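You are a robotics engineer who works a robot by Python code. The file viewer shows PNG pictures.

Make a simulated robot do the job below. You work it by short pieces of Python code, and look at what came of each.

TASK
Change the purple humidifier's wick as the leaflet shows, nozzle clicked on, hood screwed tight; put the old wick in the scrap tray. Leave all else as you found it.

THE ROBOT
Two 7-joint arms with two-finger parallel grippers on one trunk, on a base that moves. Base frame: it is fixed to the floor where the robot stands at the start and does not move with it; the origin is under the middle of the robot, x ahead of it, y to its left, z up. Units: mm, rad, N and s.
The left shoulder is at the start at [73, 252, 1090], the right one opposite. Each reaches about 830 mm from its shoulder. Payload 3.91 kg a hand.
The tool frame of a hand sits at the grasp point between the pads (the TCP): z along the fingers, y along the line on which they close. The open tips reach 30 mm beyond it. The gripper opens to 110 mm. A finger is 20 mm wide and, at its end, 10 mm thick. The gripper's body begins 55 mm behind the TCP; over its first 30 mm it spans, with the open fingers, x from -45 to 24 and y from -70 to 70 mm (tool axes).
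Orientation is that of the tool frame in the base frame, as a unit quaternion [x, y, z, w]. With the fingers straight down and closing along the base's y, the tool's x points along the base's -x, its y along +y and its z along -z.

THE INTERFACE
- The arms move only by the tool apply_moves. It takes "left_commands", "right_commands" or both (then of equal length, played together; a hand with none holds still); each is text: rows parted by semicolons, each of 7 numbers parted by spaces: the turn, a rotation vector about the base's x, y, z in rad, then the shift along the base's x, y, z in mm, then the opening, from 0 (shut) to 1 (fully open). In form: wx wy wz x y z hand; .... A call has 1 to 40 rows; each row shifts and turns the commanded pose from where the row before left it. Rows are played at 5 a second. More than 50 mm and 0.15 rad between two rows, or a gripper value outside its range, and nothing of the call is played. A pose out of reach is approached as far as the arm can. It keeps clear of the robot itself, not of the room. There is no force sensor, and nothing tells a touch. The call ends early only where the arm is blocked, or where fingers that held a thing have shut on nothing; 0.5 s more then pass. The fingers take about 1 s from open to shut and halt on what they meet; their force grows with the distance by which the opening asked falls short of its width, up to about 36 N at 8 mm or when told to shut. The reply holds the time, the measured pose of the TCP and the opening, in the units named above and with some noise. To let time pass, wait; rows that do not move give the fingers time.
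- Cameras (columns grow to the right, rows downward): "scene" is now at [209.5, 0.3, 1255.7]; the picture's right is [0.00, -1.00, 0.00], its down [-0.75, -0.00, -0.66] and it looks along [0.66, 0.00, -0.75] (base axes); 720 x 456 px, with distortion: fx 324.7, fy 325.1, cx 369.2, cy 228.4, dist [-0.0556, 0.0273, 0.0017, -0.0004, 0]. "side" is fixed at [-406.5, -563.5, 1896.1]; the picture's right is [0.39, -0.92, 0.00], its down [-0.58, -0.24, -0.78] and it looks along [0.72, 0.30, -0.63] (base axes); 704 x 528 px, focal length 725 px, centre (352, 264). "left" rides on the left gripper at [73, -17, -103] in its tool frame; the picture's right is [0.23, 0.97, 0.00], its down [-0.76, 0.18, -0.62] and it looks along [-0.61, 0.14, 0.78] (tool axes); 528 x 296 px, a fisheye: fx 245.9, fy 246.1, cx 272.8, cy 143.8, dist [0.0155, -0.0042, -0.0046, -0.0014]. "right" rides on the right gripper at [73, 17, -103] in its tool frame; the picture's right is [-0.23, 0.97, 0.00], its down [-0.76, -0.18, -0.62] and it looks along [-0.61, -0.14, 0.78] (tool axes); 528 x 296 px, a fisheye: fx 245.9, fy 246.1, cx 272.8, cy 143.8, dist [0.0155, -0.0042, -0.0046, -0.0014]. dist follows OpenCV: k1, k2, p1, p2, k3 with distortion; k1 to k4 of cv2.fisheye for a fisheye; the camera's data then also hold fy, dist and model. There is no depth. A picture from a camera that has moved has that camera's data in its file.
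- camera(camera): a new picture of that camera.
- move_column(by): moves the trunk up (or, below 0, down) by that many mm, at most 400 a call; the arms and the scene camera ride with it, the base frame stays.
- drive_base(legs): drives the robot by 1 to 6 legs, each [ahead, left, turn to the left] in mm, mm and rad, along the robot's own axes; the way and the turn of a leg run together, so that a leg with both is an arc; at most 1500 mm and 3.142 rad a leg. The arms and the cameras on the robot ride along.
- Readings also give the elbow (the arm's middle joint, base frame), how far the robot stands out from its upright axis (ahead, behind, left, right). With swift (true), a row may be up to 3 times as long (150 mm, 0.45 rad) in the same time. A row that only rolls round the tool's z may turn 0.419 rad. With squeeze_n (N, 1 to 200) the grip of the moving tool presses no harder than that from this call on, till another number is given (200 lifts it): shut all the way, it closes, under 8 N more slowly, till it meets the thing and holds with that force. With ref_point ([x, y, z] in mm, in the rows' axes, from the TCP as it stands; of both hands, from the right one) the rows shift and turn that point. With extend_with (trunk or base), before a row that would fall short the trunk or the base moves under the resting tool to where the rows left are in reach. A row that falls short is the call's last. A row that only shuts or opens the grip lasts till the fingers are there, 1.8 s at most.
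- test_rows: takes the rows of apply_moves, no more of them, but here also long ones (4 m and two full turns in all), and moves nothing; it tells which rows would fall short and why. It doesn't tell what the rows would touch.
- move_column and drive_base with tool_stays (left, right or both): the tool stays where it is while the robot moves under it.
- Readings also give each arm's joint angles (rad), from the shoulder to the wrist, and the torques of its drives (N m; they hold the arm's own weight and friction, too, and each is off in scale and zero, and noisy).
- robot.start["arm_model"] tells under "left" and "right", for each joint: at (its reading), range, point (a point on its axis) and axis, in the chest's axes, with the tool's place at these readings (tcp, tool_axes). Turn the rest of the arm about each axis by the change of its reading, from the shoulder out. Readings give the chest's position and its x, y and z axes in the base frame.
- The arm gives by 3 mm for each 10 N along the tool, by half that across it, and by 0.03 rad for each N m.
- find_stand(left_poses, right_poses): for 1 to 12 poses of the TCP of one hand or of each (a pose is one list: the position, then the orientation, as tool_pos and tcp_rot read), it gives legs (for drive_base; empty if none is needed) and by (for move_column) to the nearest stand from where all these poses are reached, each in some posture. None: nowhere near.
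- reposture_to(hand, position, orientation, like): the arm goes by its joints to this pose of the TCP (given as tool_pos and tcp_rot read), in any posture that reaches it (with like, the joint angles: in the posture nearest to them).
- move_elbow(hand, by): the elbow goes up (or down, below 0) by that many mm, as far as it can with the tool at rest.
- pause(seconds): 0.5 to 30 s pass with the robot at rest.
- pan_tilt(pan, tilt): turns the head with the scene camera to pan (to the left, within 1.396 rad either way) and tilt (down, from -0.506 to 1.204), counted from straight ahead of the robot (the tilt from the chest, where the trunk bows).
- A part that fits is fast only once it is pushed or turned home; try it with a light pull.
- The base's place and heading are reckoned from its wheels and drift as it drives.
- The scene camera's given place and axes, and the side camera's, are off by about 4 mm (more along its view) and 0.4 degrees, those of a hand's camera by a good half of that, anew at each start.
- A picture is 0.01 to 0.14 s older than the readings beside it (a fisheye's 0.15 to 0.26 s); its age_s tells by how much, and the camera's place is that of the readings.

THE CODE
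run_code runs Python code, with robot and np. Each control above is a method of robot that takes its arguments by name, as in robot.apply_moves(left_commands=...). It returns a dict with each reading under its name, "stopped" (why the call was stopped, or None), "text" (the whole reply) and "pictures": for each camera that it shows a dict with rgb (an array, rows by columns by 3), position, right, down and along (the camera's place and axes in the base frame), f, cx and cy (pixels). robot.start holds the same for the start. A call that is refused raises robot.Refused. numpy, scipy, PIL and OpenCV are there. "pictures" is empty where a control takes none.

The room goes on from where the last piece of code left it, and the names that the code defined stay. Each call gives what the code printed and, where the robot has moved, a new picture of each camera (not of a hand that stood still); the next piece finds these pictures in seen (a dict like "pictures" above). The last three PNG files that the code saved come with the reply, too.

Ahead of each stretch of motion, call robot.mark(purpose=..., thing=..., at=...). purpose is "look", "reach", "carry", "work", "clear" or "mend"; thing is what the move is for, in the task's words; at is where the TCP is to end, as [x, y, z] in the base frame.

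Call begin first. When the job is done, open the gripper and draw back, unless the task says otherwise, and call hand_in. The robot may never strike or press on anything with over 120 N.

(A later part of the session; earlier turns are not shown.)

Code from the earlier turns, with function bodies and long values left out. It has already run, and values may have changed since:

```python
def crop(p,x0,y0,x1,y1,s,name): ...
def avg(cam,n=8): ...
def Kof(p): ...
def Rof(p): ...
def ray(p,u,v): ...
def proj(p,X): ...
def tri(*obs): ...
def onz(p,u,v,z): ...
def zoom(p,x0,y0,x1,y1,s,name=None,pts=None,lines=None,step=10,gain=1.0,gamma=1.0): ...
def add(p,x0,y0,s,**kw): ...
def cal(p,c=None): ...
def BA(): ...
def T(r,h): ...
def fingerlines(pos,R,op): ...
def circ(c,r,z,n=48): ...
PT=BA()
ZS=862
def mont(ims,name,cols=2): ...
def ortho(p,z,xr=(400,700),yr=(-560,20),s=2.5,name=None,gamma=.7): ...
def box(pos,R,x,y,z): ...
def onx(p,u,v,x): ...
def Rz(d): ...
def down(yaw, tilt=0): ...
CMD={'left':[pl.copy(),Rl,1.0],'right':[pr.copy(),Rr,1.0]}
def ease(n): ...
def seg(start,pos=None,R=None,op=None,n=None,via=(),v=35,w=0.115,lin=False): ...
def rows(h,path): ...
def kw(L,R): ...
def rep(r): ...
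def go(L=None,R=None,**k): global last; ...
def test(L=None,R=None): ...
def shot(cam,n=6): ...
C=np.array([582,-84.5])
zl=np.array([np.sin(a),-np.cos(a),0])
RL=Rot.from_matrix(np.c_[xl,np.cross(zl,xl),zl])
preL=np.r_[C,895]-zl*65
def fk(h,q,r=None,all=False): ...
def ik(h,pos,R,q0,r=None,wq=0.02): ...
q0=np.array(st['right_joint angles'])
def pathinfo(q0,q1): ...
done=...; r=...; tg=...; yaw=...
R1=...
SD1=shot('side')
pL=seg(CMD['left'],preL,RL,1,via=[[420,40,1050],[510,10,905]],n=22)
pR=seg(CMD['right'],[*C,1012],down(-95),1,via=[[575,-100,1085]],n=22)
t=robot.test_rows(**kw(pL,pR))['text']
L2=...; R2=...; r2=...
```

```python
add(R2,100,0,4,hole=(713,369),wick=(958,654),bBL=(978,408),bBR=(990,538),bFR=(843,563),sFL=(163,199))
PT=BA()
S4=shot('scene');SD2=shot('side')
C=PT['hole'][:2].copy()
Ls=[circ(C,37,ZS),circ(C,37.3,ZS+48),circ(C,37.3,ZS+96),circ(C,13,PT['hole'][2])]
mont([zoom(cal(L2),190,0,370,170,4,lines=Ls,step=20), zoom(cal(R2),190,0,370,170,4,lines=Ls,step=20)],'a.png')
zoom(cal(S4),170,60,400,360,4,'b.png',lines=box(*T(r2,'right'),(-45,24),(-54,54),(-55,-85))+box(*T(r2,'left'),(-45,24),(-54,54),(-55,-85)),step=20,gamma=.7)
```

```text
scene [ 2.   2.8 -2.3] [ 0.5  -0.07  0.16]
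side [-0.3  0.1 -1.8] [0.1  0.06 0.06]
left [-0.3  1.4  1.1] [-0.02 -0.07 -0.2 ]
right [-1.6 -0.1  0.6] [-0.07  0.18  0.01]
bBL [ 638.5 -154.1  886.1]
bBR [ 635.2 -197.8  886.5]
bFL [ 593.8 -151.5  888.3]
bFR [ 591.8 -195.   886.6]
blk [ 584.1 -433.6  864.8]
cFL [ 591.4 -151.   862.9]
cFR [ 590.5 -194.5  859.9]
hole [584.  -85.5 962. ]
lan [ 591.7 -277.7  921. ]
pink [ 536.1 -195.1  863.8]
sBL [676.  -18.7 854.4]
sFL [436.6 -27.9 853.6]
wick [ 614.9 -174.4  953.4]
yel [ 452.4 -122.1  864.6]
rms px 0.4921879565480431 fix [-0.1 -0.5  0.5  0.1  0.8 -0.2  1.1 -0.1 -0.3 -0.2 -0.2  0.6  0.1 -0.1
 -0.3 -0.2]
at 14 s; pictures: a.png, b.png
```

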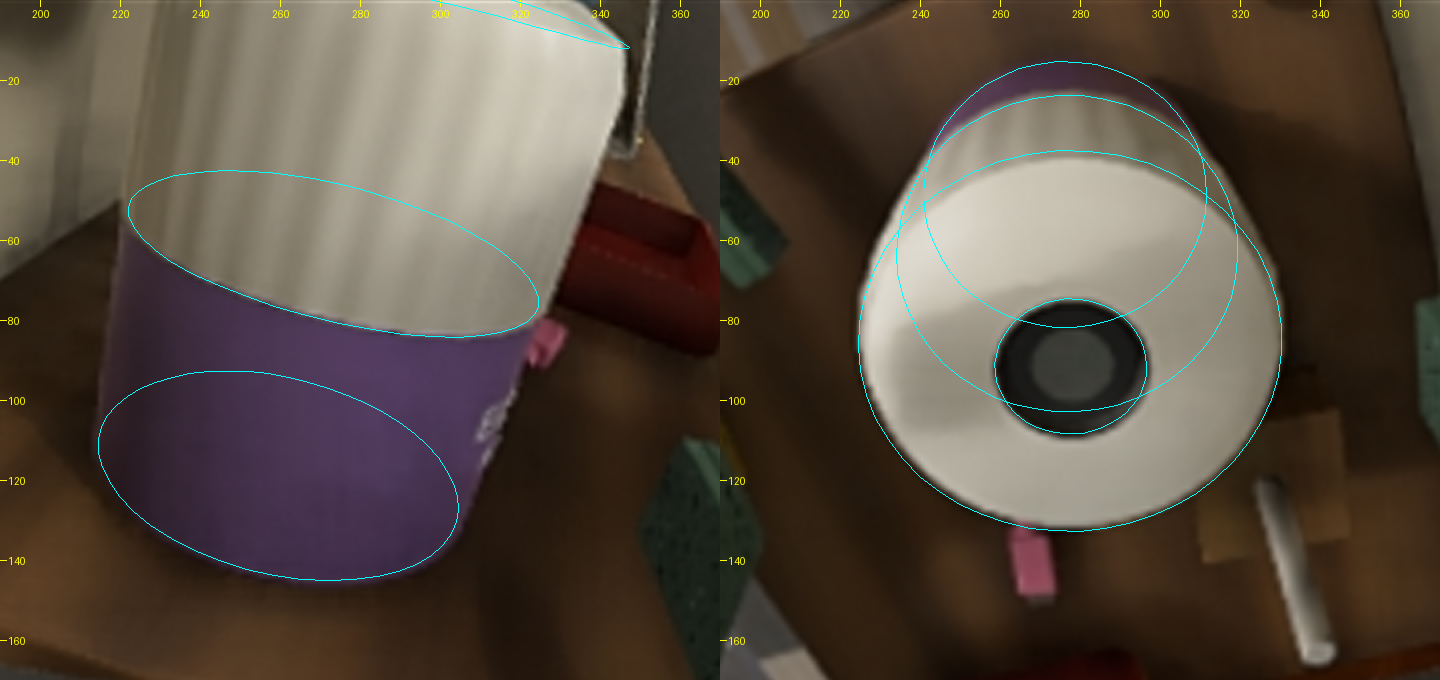

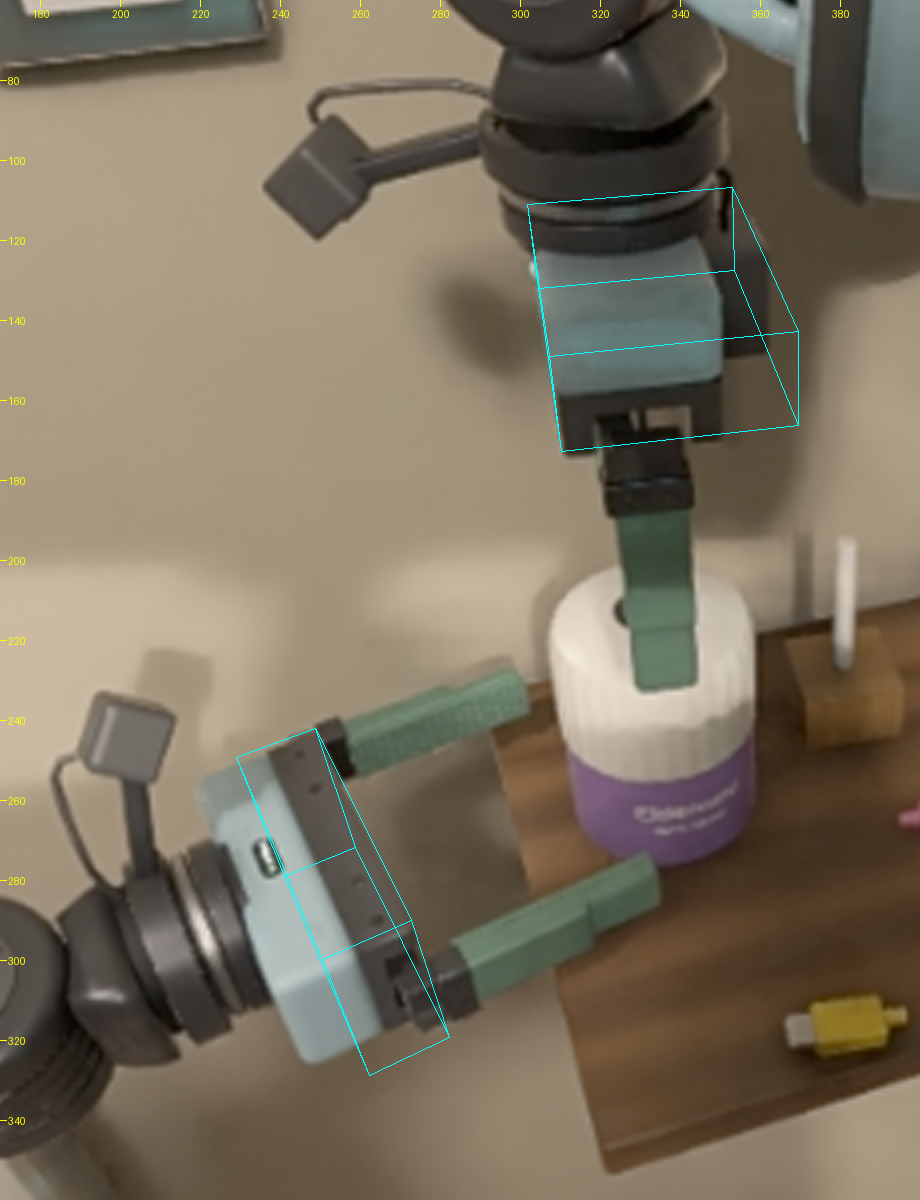

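```python
C=np.array([584.2,-85.3])
gL=np.r_[C,893.5]-zl*15+[0.6,0,0]
pL=seg(CMD['left'],gL,None,0.8,n=5); pR=seg(CMD['right'],[*C,953],None,0.84,n=5)
pL+=[[gL,RL,0.0]]
robot.mark(purpose="reach",thing="purple humidifier's tank and hood",at=list(map(float,gL)))
r3=go(pL,pR); L3=shot('left'); R3=shot('right')
Ls=[circ(C,37,ZS),circ(C,37.3,ZS+48),circ(C,37.3,ZS+96),circ(C,13,PT['hole'][2])]
zoom(cal(L3),100,0,440,220,4,'a.png',lines=Ls,step=20); zoom(cal(R3),100,0,440,220,4,'b.png',lines=Ls,step=20)
```

```text
t 16.4 stopped None chest [55.4, 0.6, 1099.8]
  left [577.9 -71.3 894.3] err [-3.  -0.5  0.8] rot err deg [-0.   0.2 -0.1] open 74.1 
     q [1.374, 0.349, -1.075, 1.464, 2.241, -0.408, 1.796] tq [16.59, 0.7, 4.16, 3.57, 0.37, -0.17, 0.13] elb [324.0, 337.9, 885.8]
  right [583.8 -85.8 952.9] err [-0.4 -0.5 -0.1] rot err deg [ 0.   0.  -0.1] open 91.4 
     q [2.292, 0.319, -1.71, 1.333, 1.765, -1.538, 2.658] tq [24.26, 0.21, 4.99, -1.9, 0.07, 0.12, -0.13] elb [393.1, -329.3, 1147.1]
["left joints allow a turn about the tool's z of: [4.887, -1.571]", "right joints allow a turn about the tool's z of: [0.349, -5.585]"]
at 16 s; pictures: scene, right, left, side, a.png, b.png
```

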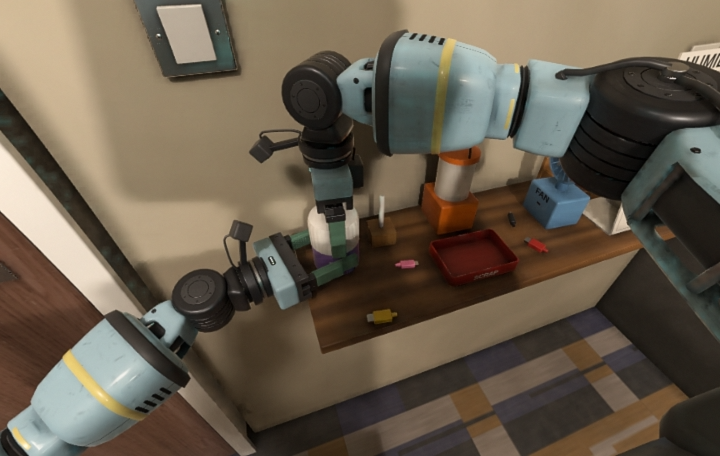

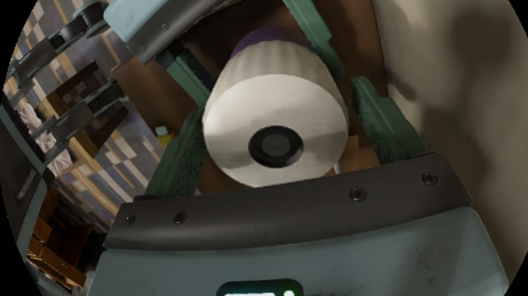

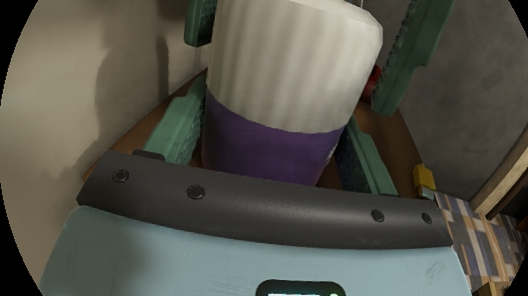

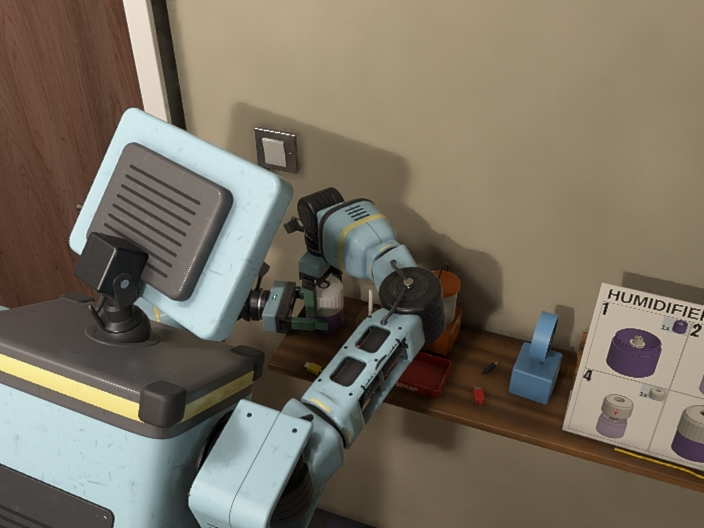

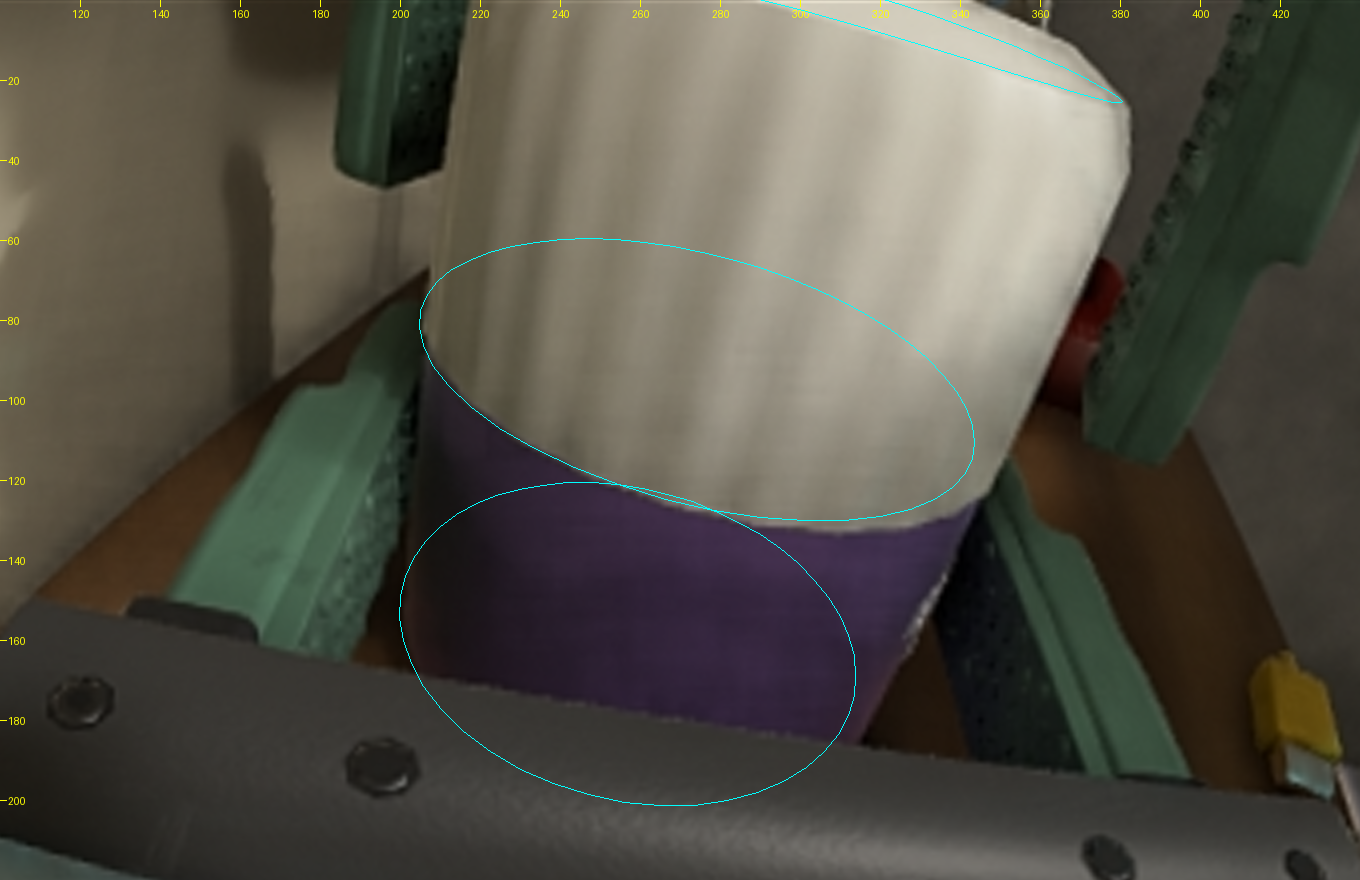

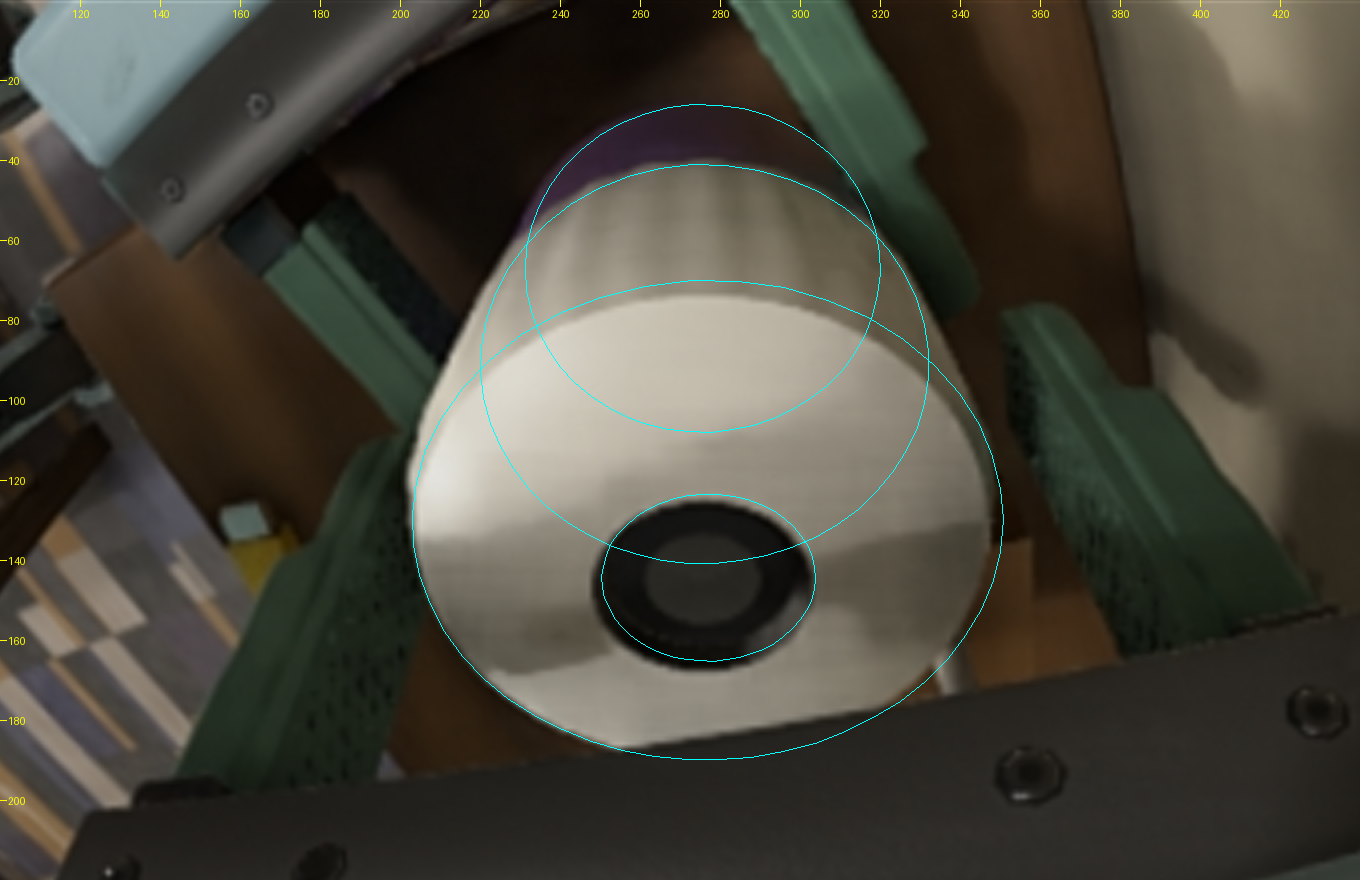

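```python
robot.mark(purpose="work",thing="hood",at=[583.6,-85,954])
g0=[np.array([583.6,-85,953]),down(-95),0.84]
pR=[g0,[g0[0],g0[1],0.0]]
pR+=seg(pR[-1],g0[0]+[0,0,1.0],down(-5),n=12,lin=True)
r4=go(R=pR); L4=shot('left'); R4=shot('right')
C=np.array([583,-85.3])
Ls=[circ(C,37,ZS),circ(C,37.6,ZS+48),circ(C,13,PT['hole'][2])]
zoom(cal(L4),100,0,440,220,4,'a.png',lines=Ls,step=20); zoom(cal(R4),100,0,440,220,4,'b.png',lines=Ls,step=20)
```

```text
t 19.9 stopped None chest [55.4, 0.6, 1099.7]
  left [578.  -71.3 894.3] err [-2.9 -0.5  0.8] rot err deg [-0.1  0.2  0.1] open 74.1 
     q [1.374, 0.349, -1.075, 1.464, 2.241, -0.407, 1.796] tq [16.2, 0.66, 3.44, 3.76, 0.22, -0.35, 0.09] elb [324.0, 337.9, 885.8]
  right [585.4 -84.8 954.2] err [1.8 0.2 0.2] rot err deg [-0.1  0.1  0.1] open 75.4 
     q [2.248, 0.323, -1.634, 1.335, 1.707, -1.587, 1.094] tq [24.83, 0.22, 5.61, -1.8, 0.1, 0.17, -0.24] elb [394.6, -324.8, 1135.7]
["right joints allow a turn about the tool's z of: [1.92, -4.014]"]
at 20 s; pictures: scene, right, left, side, a.png, b.png
```

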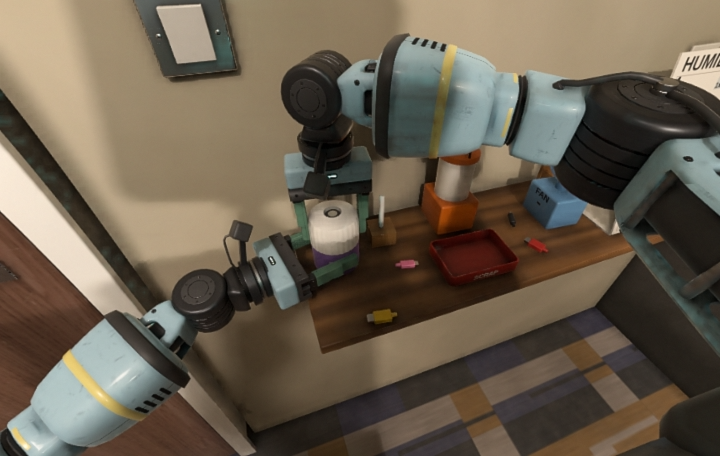

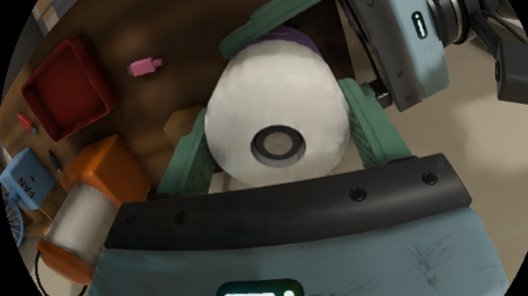

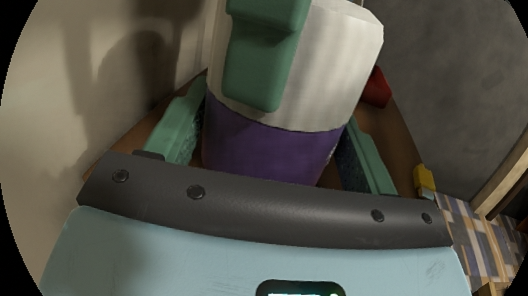

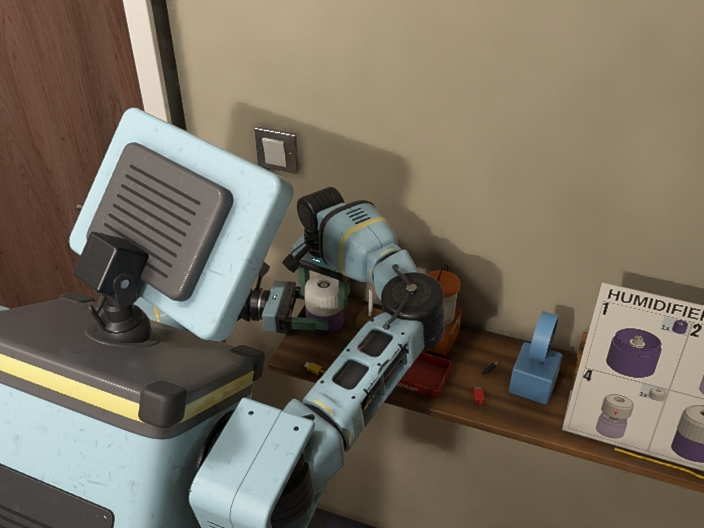

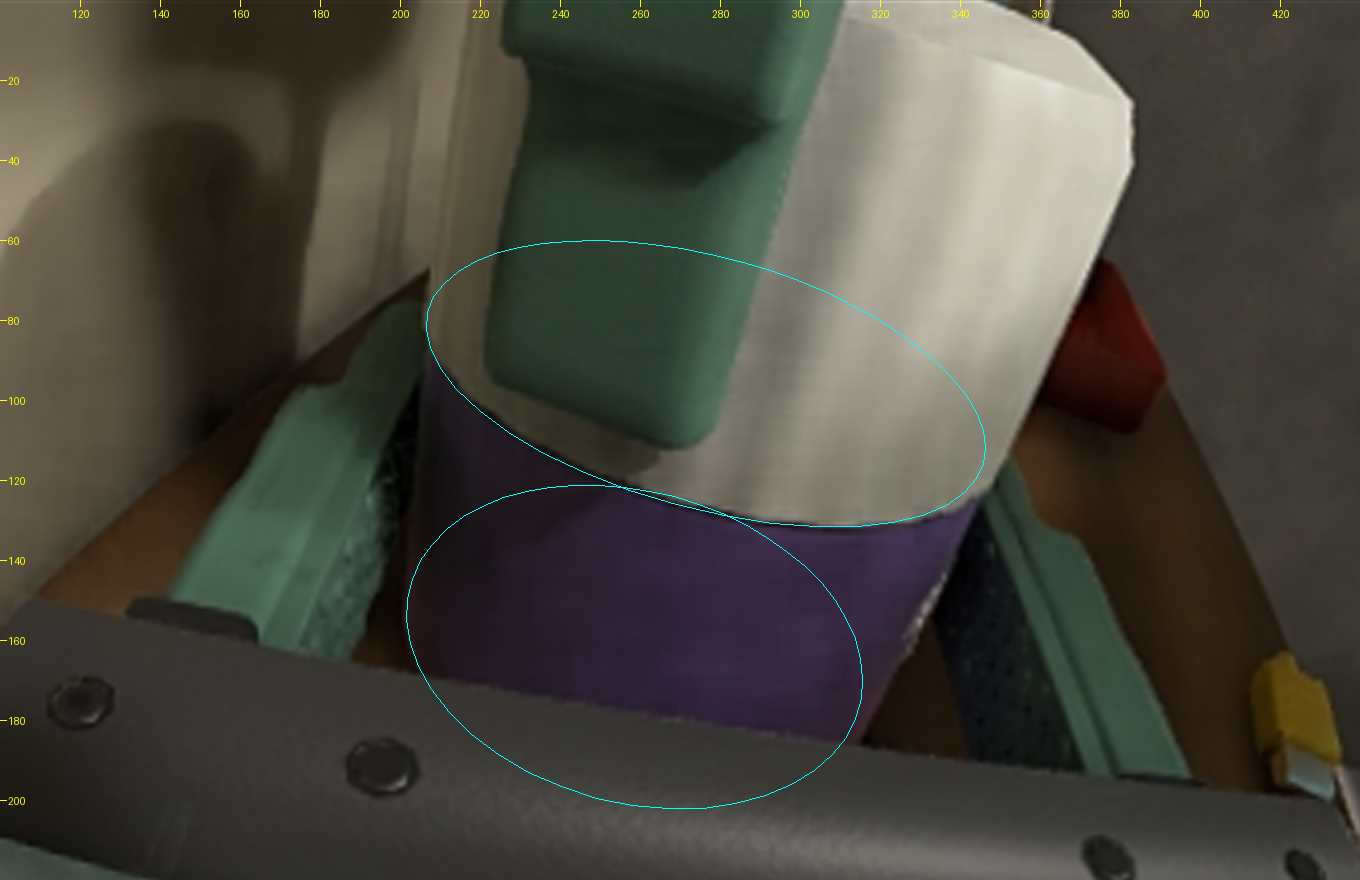

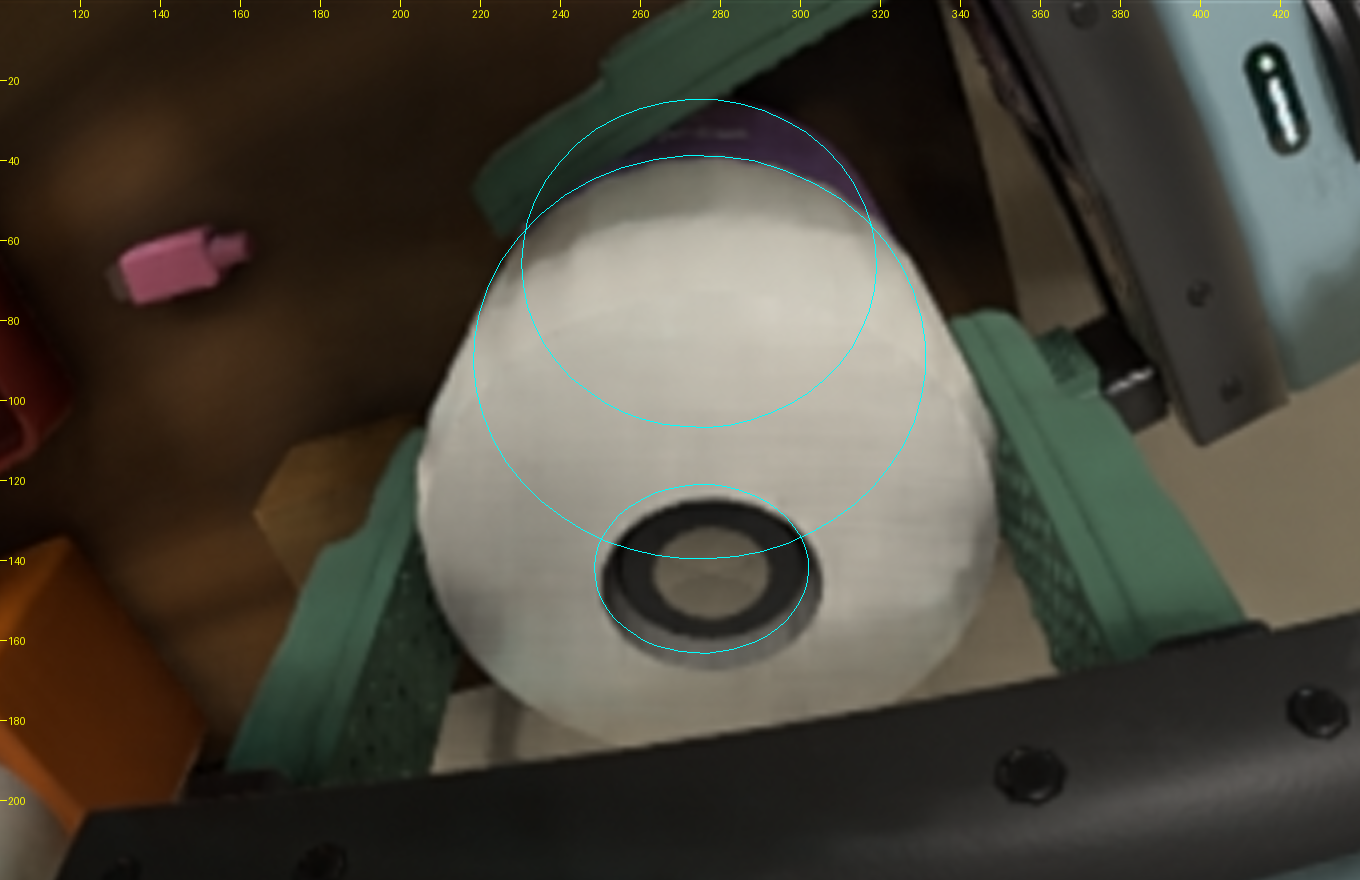

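```python
from scipy.ndimage import map_coordinates
def samp(p,X):
    uv=proj(p,X.reshape(-1,3)); a=p['f32'] if 'f32' in p else p['rgb'].astype(np.float32)
    return np.stack([map_coordinates(a[...,k],[uv[:,1],uv[:,0]],order=1) for k in range(3)],-1).reshape(*X.shape[:-1],3)
Lref=cal(L3)
def hoodz(p,az=range(70,151,10)):
    q=dict(Lref); q['f32']=p['f32']; out=[]; zs=np.arange(900,935,.05)
    for a_ in az:
        aa=np.radians(np.arange(a_-5,a_+5,1.0)); X=np.stack(np.broadcast_arrays(C[0]+37.7*np.cos(aa)[:,None],C[1]+37.7*np.sin(aa)[:,None],zs[None]),-1)
        g=samp(q,X)[...,1].mean(0); d=np.convolve(np.gradient(g),np.ones(15),'same'); i=d.argmax(); w=np.clip(np.gradient(g)[max(i-25,0):i+25],0,None); out.append((w*zs[max(i-25,0):i+25]).sum()/w.sum())
    return np.array(out)
h0=hoodz(L3); print(h0.round(2)); print((hoodz(L4)-h0).round(2))
```

```text
[910.12 910.11 910.05 909.88 909.73 909.63 909.37 908.8  908.29]
[0.76 0.77 0.74 0.81 0.77 0.79 0.81 0.98 0.86]
at 20 s; pictures: none, as the robot has not moved
```

```python
robot.mark(purpose="work",thing="hood",at=[583.6,-85,957.5])
pR=seg(CMD['right'],CMD['right'][0]+[0,0,3.3],down(140),n=19,lin=True)
r5=go(R=pR); L5=shot('left'); R5=shot('right')
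print((hoodz(L5)-h0).round(2))
zoom(cal(L5),100,0,440,220,4,'a.png',step=20)
```

```text
t 24.0 stopped None chest [55.6, 0.6, 1099.5]
  left [580.5 -71.9 895.9] err [-0.4 -1.1  2.4] rot err deg [-0.1  0.2  0. ] open 74.1 
     q [1.377, 0.349, -1.075, 1.464, 2.243, -0.405, 1.801] tq [14.57, 1.54, 2.17, 2.82, -0.03, -0.61, 0.08] elb [322.5, 343.1, 886.4]
  right [583.1 -85.4 956.2] err [-0.5 -0.4 -1.1] rot err deg [-0.2  0.2  0. ] open 75.4 
     q [2.196, 0.321, -1.545, 1.33, 1.644, -1.649, -1.433] tq [27.75, 0.33, 6.68, -1.56, -0.25, 0.18, -0.24] elb [395.7, -328.0, 1121.2]
["right joints allow a turn about the tool's z of: [4.363, -1.571]"]
[1.88 1.86 1.91 1.93 1.9  1.93 1.95 2.   1.98]
at 24 s; pictures: scene, right, left, side, a.png
```

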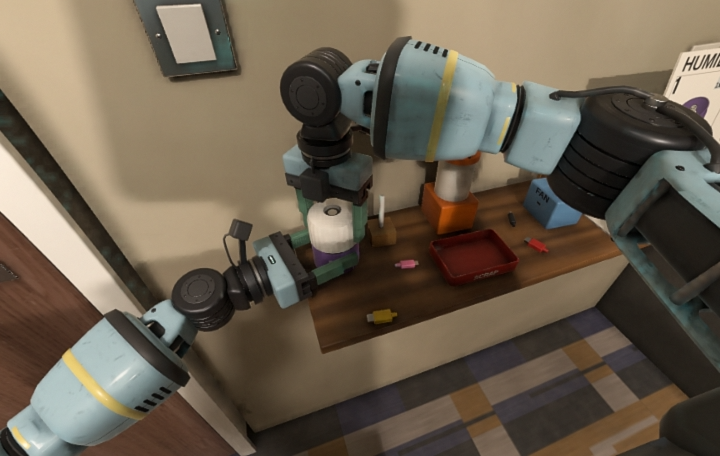

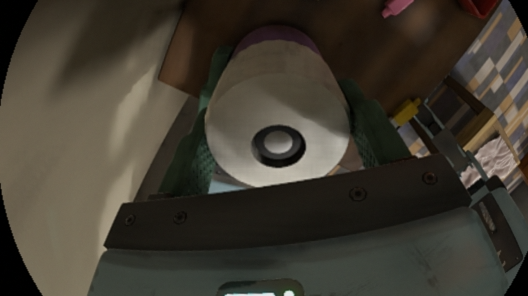

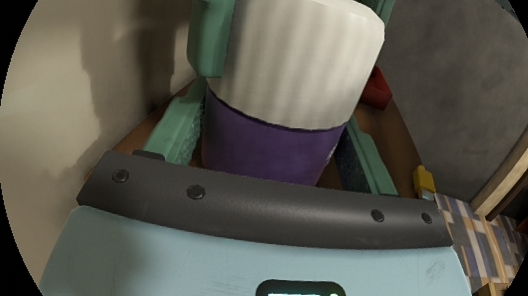

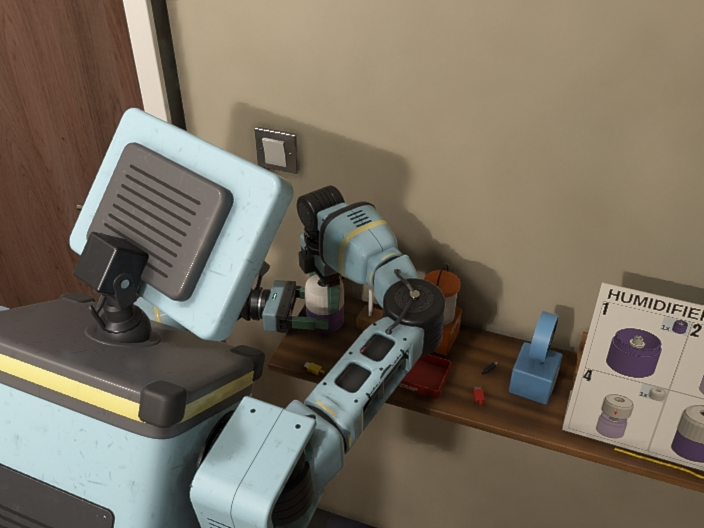

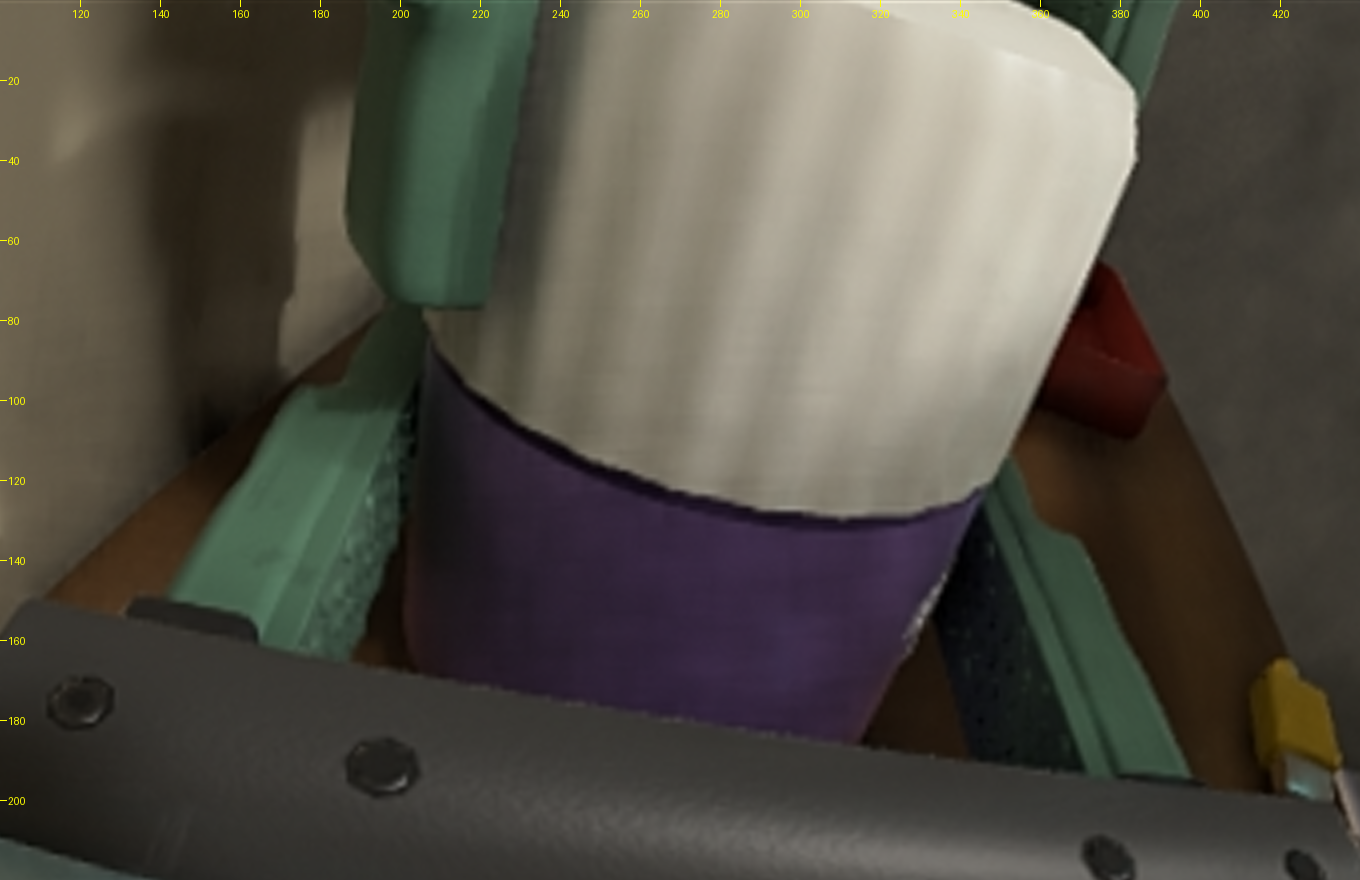

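```python
def roll(start,y0,y1,dz=0,step=7.8,dxy=(0,0)):
    n=int(np.ceil(abs(y1-y0)/step)); return [[start[0]+np.array([dxy[0],dxy[1],dz])*k/n,down(y0+(y1-y0)*k/n),start[2]] for k in range(1,n+1)]
robot.mark(purpose="work",thing="hood",at=[583.6,-85,955])
s=[np.array([583.6,-85.2,955.0]),down(140),0.85]
pR=[s,s]+roll(s,140,-95,step=22)
test(R=pR)
r6=go(R=pR); L6=shot('left'); R6=shot('right')
print((hoodz(L6)-h0).round(2))
Ls=[circ(C,37,ZS),circ(C,37.6,ZS+50),circ(C,13,PT['hole'][2]+3)]
zoom(cal(R6),100,0,440,220,4,'a.png',step=20,lines=Ls)
```

```text
every row is in reach
t 27.0 stopped None chest [55.5, 0.6, 1099.4]
  left [579.6 -71.7 895.8] err [-1.3 -0.9  2.3] rot err deg [-0.1  0.3 -0. ] open 74.1 
     q [1.375, 0.349, -1.075, 1.464, 2.241, -0.408, 1.796] tq [16.44, 0.46, 4.37, 3.4, 0.43, -0.2, 0.12] elb [322.1, 341.7, 885.9]
  right [582.7 -85.5 955.9] err [-0.9 -0.3  0.9] rot err deg [-0.2  0.2  0.1] open 93.6 
     q [2.286, 0.318, -1.688, 1.332, 1.754, -1.559, 2.66] tq [23.58, 0.51, 5.19, -1.52, 0.08, 0.18, -0.14] elb [394.2, -327.3, 1144.3]
["right joints allow a turn about the tool's z of: [0.349, -5.585]"]
[1.96 1.93 1.88 1.9  1.98 1.93 1.93 2.14 2.05]
at 27 s; pictures: scene, right, left, side, a.png
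```

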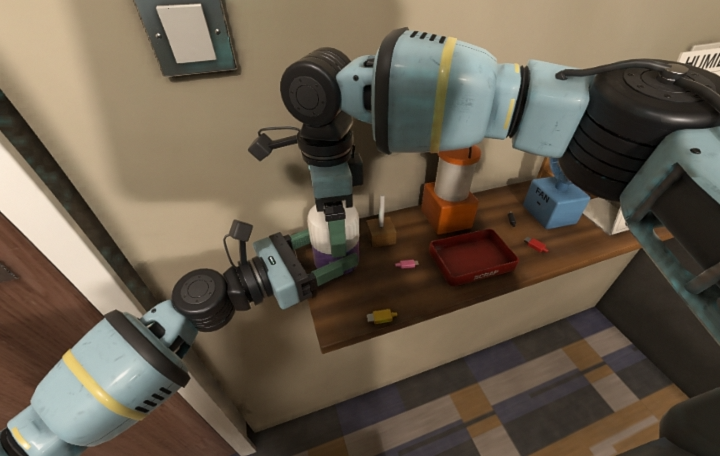

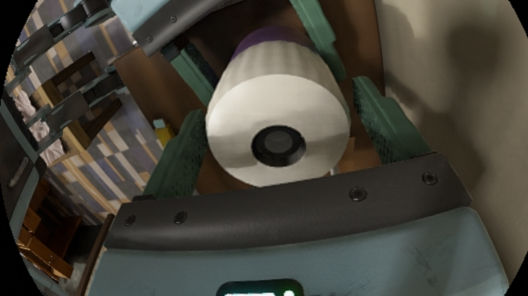

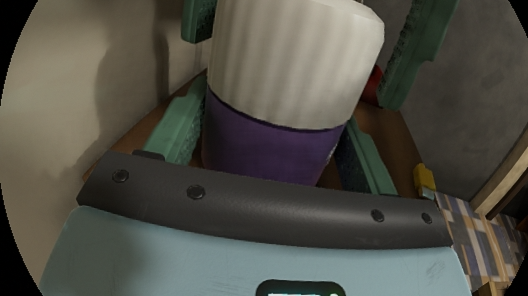

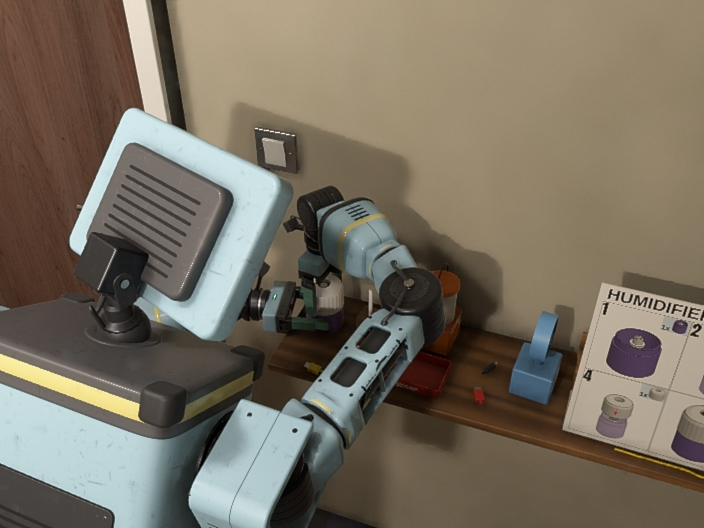

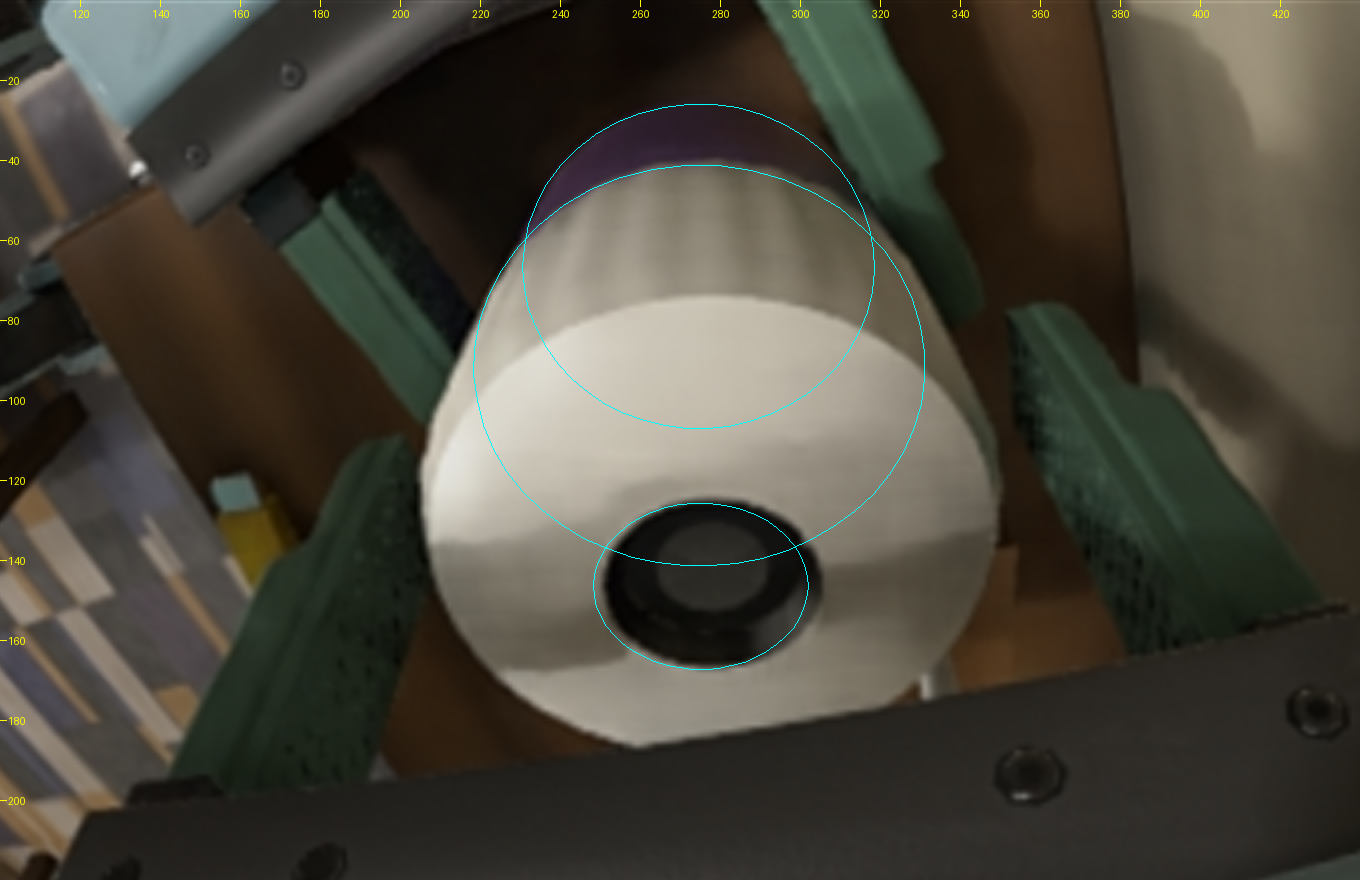

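```python
robot.mark(purpose="work",thing="hood",at=[583.6,-85,959])
s=[CMD['right'][0].copy(),down(-95),0.0]
pR=[s]+roll(s,-95,70,dz=1.5,step=8.3); pR+=roll(pR[-1],70,140,dz=3.0,step=8.3)
r7=go(R=pR); L7=shot('left'); R7=shot('right')
print((hoodz(L7)-h0).round(2))
zoom(cal(L7),100,0,440,220,4,'a.png',step=20)
```

```text
t 33.7 stopped None chest [55.8, -0.3, 1099.1]
  left [580.4 -71.8 895.7] err [-0.5 -1.   2.2] rot err deg [-0.1  0.2  0.2] open 74.1 
     q [1.382, 0.351, -1.079, 1.47, 2.239, -0.401, 1.806] tq [15.18, 1.45, 3.27, 2.9, 0.16, -0.57, 0.01] elb [324.2, 342.6, 884.4]
  right [583.3 -85.6 958.4] err [-0.3 -0.4 -1.1] rot err deg [0.  0.1 0.2] open 76.7 
     q [2.213, 0.325, -1.555, 1.33, 1.662, -1.644, -1.435] tq [27.24, 1.11, 6.3, -1.17, -0.09, 0.15, -0.07] elb [394.2, -329.3, 1123.0]
["right joints allow a turn about the tool's z of: [4.363, -1.571]"]
[3.93 3.84 3.8  3.93 3.98 3.87 3.91 4.17 3.97]
at 34 s; pictures: scene, right, left, side, a.png
```

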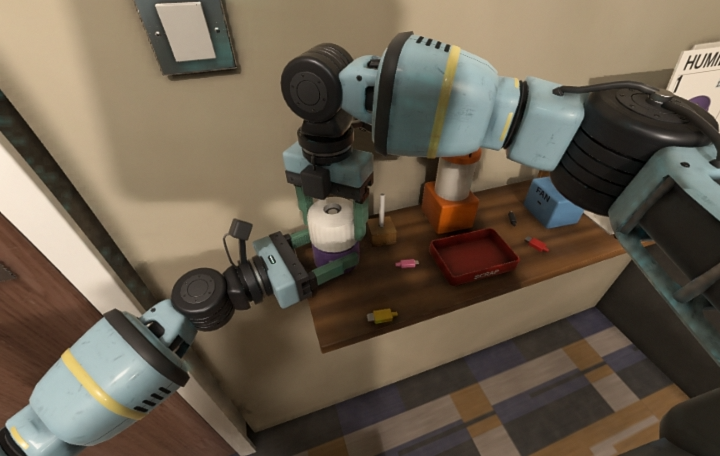

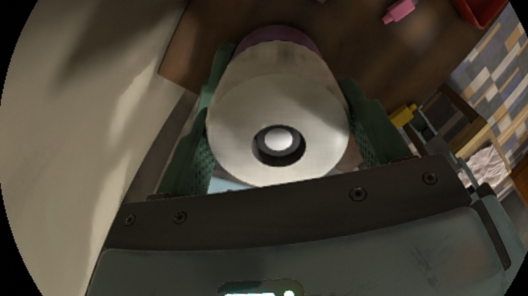

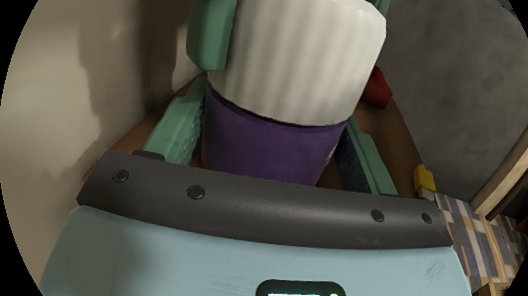

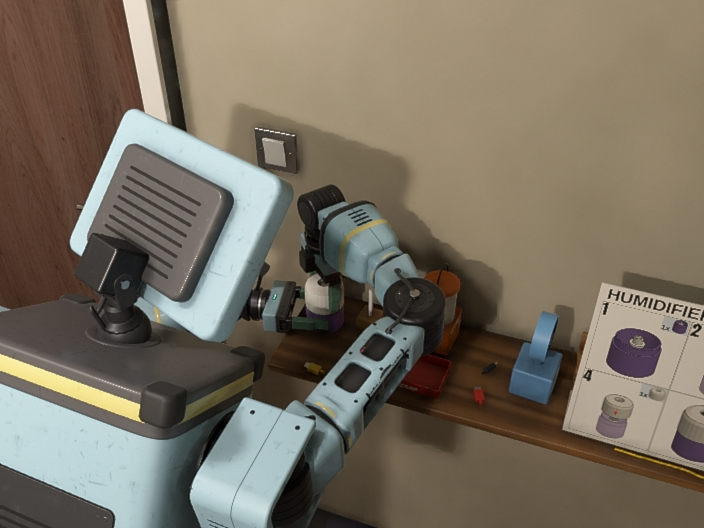

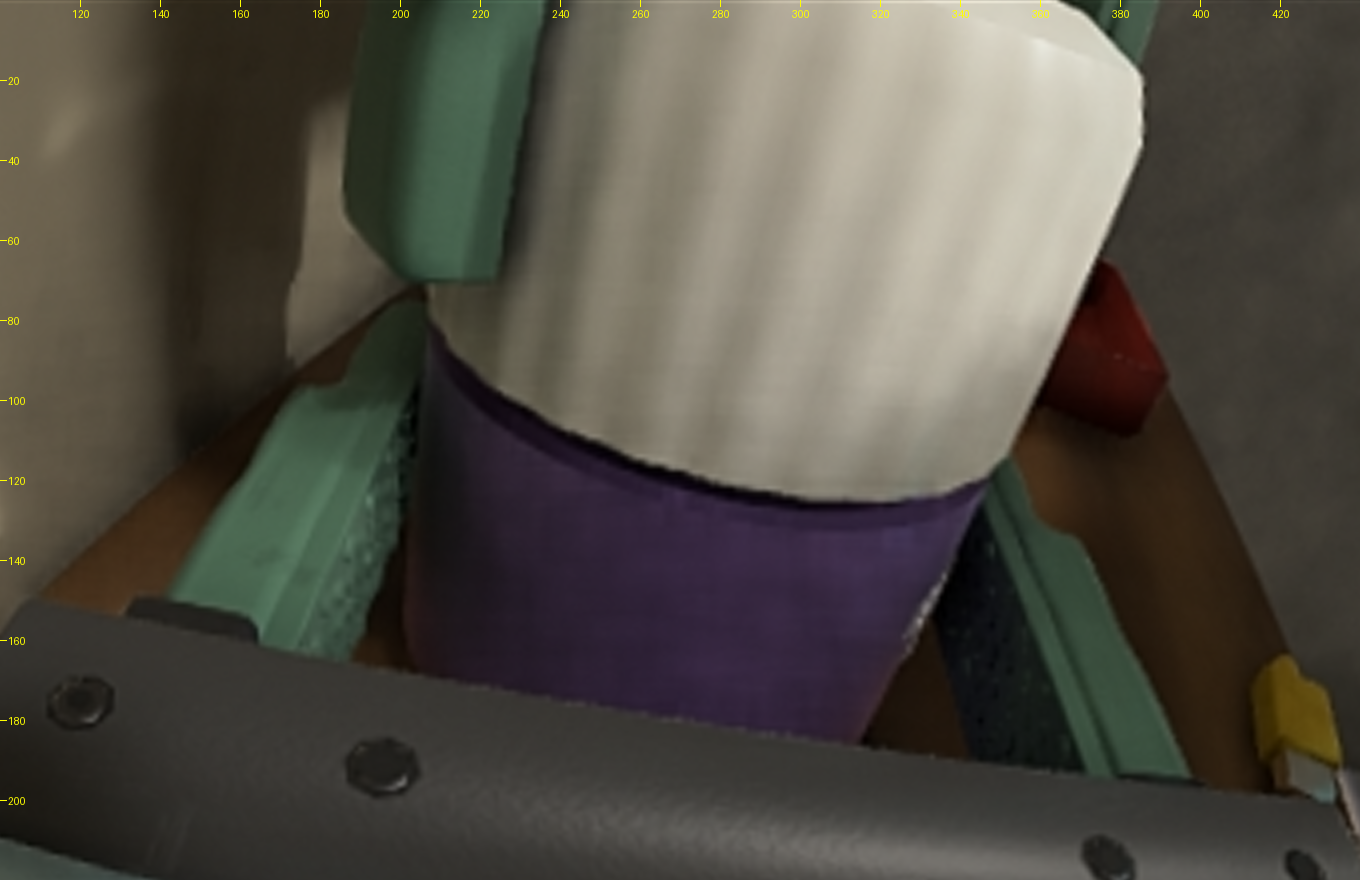

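```python
robot.mark(purpose="work",thing="hood",at=[583.6,-85,961])
s=[np.array([583.6,-85.2,957.0]),down(140),0.85]
pR=[s,s]+roll(s,140,-95,step=22)
s=[s[0].copy(),down(-95),0.0]
pR+=[s]+roll(s,-95,10,dz=4.0,step=8.3)
r8=go(R=pR); L8=shot('left'); R8=shot('right')
print((hoodz(L8)-h0).round(2), 575/120)
zoom(cal(L8),100,0,440,220,4,'a.png',step=20)
```

```text
t 40.1 stopped None chest [55.6, -0.4, 1099.6]
  left [578.6 -70.7 894.7] err [-2.3  0.1  1.2] rot err deg [-0.   0.2 -0.1] open 74.1 
     q [1.379, 0.351, -1.077, 1.468, 2.241, -0.407, 1.801] tq [16.13, 0.1, 4.47, 3.28, 0.41, -0.2, 0.12] elb [321.4, 341.0, 887.0]
  right [582.9 -86.4 962. ] err [-0.7 -1.2  1. ] rot err deg [ 0.  -0.1  0.1] open 75.7 
     q [2.255, 0.323, -1.614, 1.332, 1.709, -1.609, 0.831] tq [24.73, 0.51, 5.25, -1.65, 0.08, 0.06, -0.08] elb [394.7, -328.6, 1137.4]
["right joints allow a turn about the tool's z of: [2.094, -3.84]"]
[7.28 7.2  7.23 7.33 7.33 7.16 7.32 7.49 7.17] 4.791666666666667
at 40 s; pictures: scene, right, left, side, a.png
```

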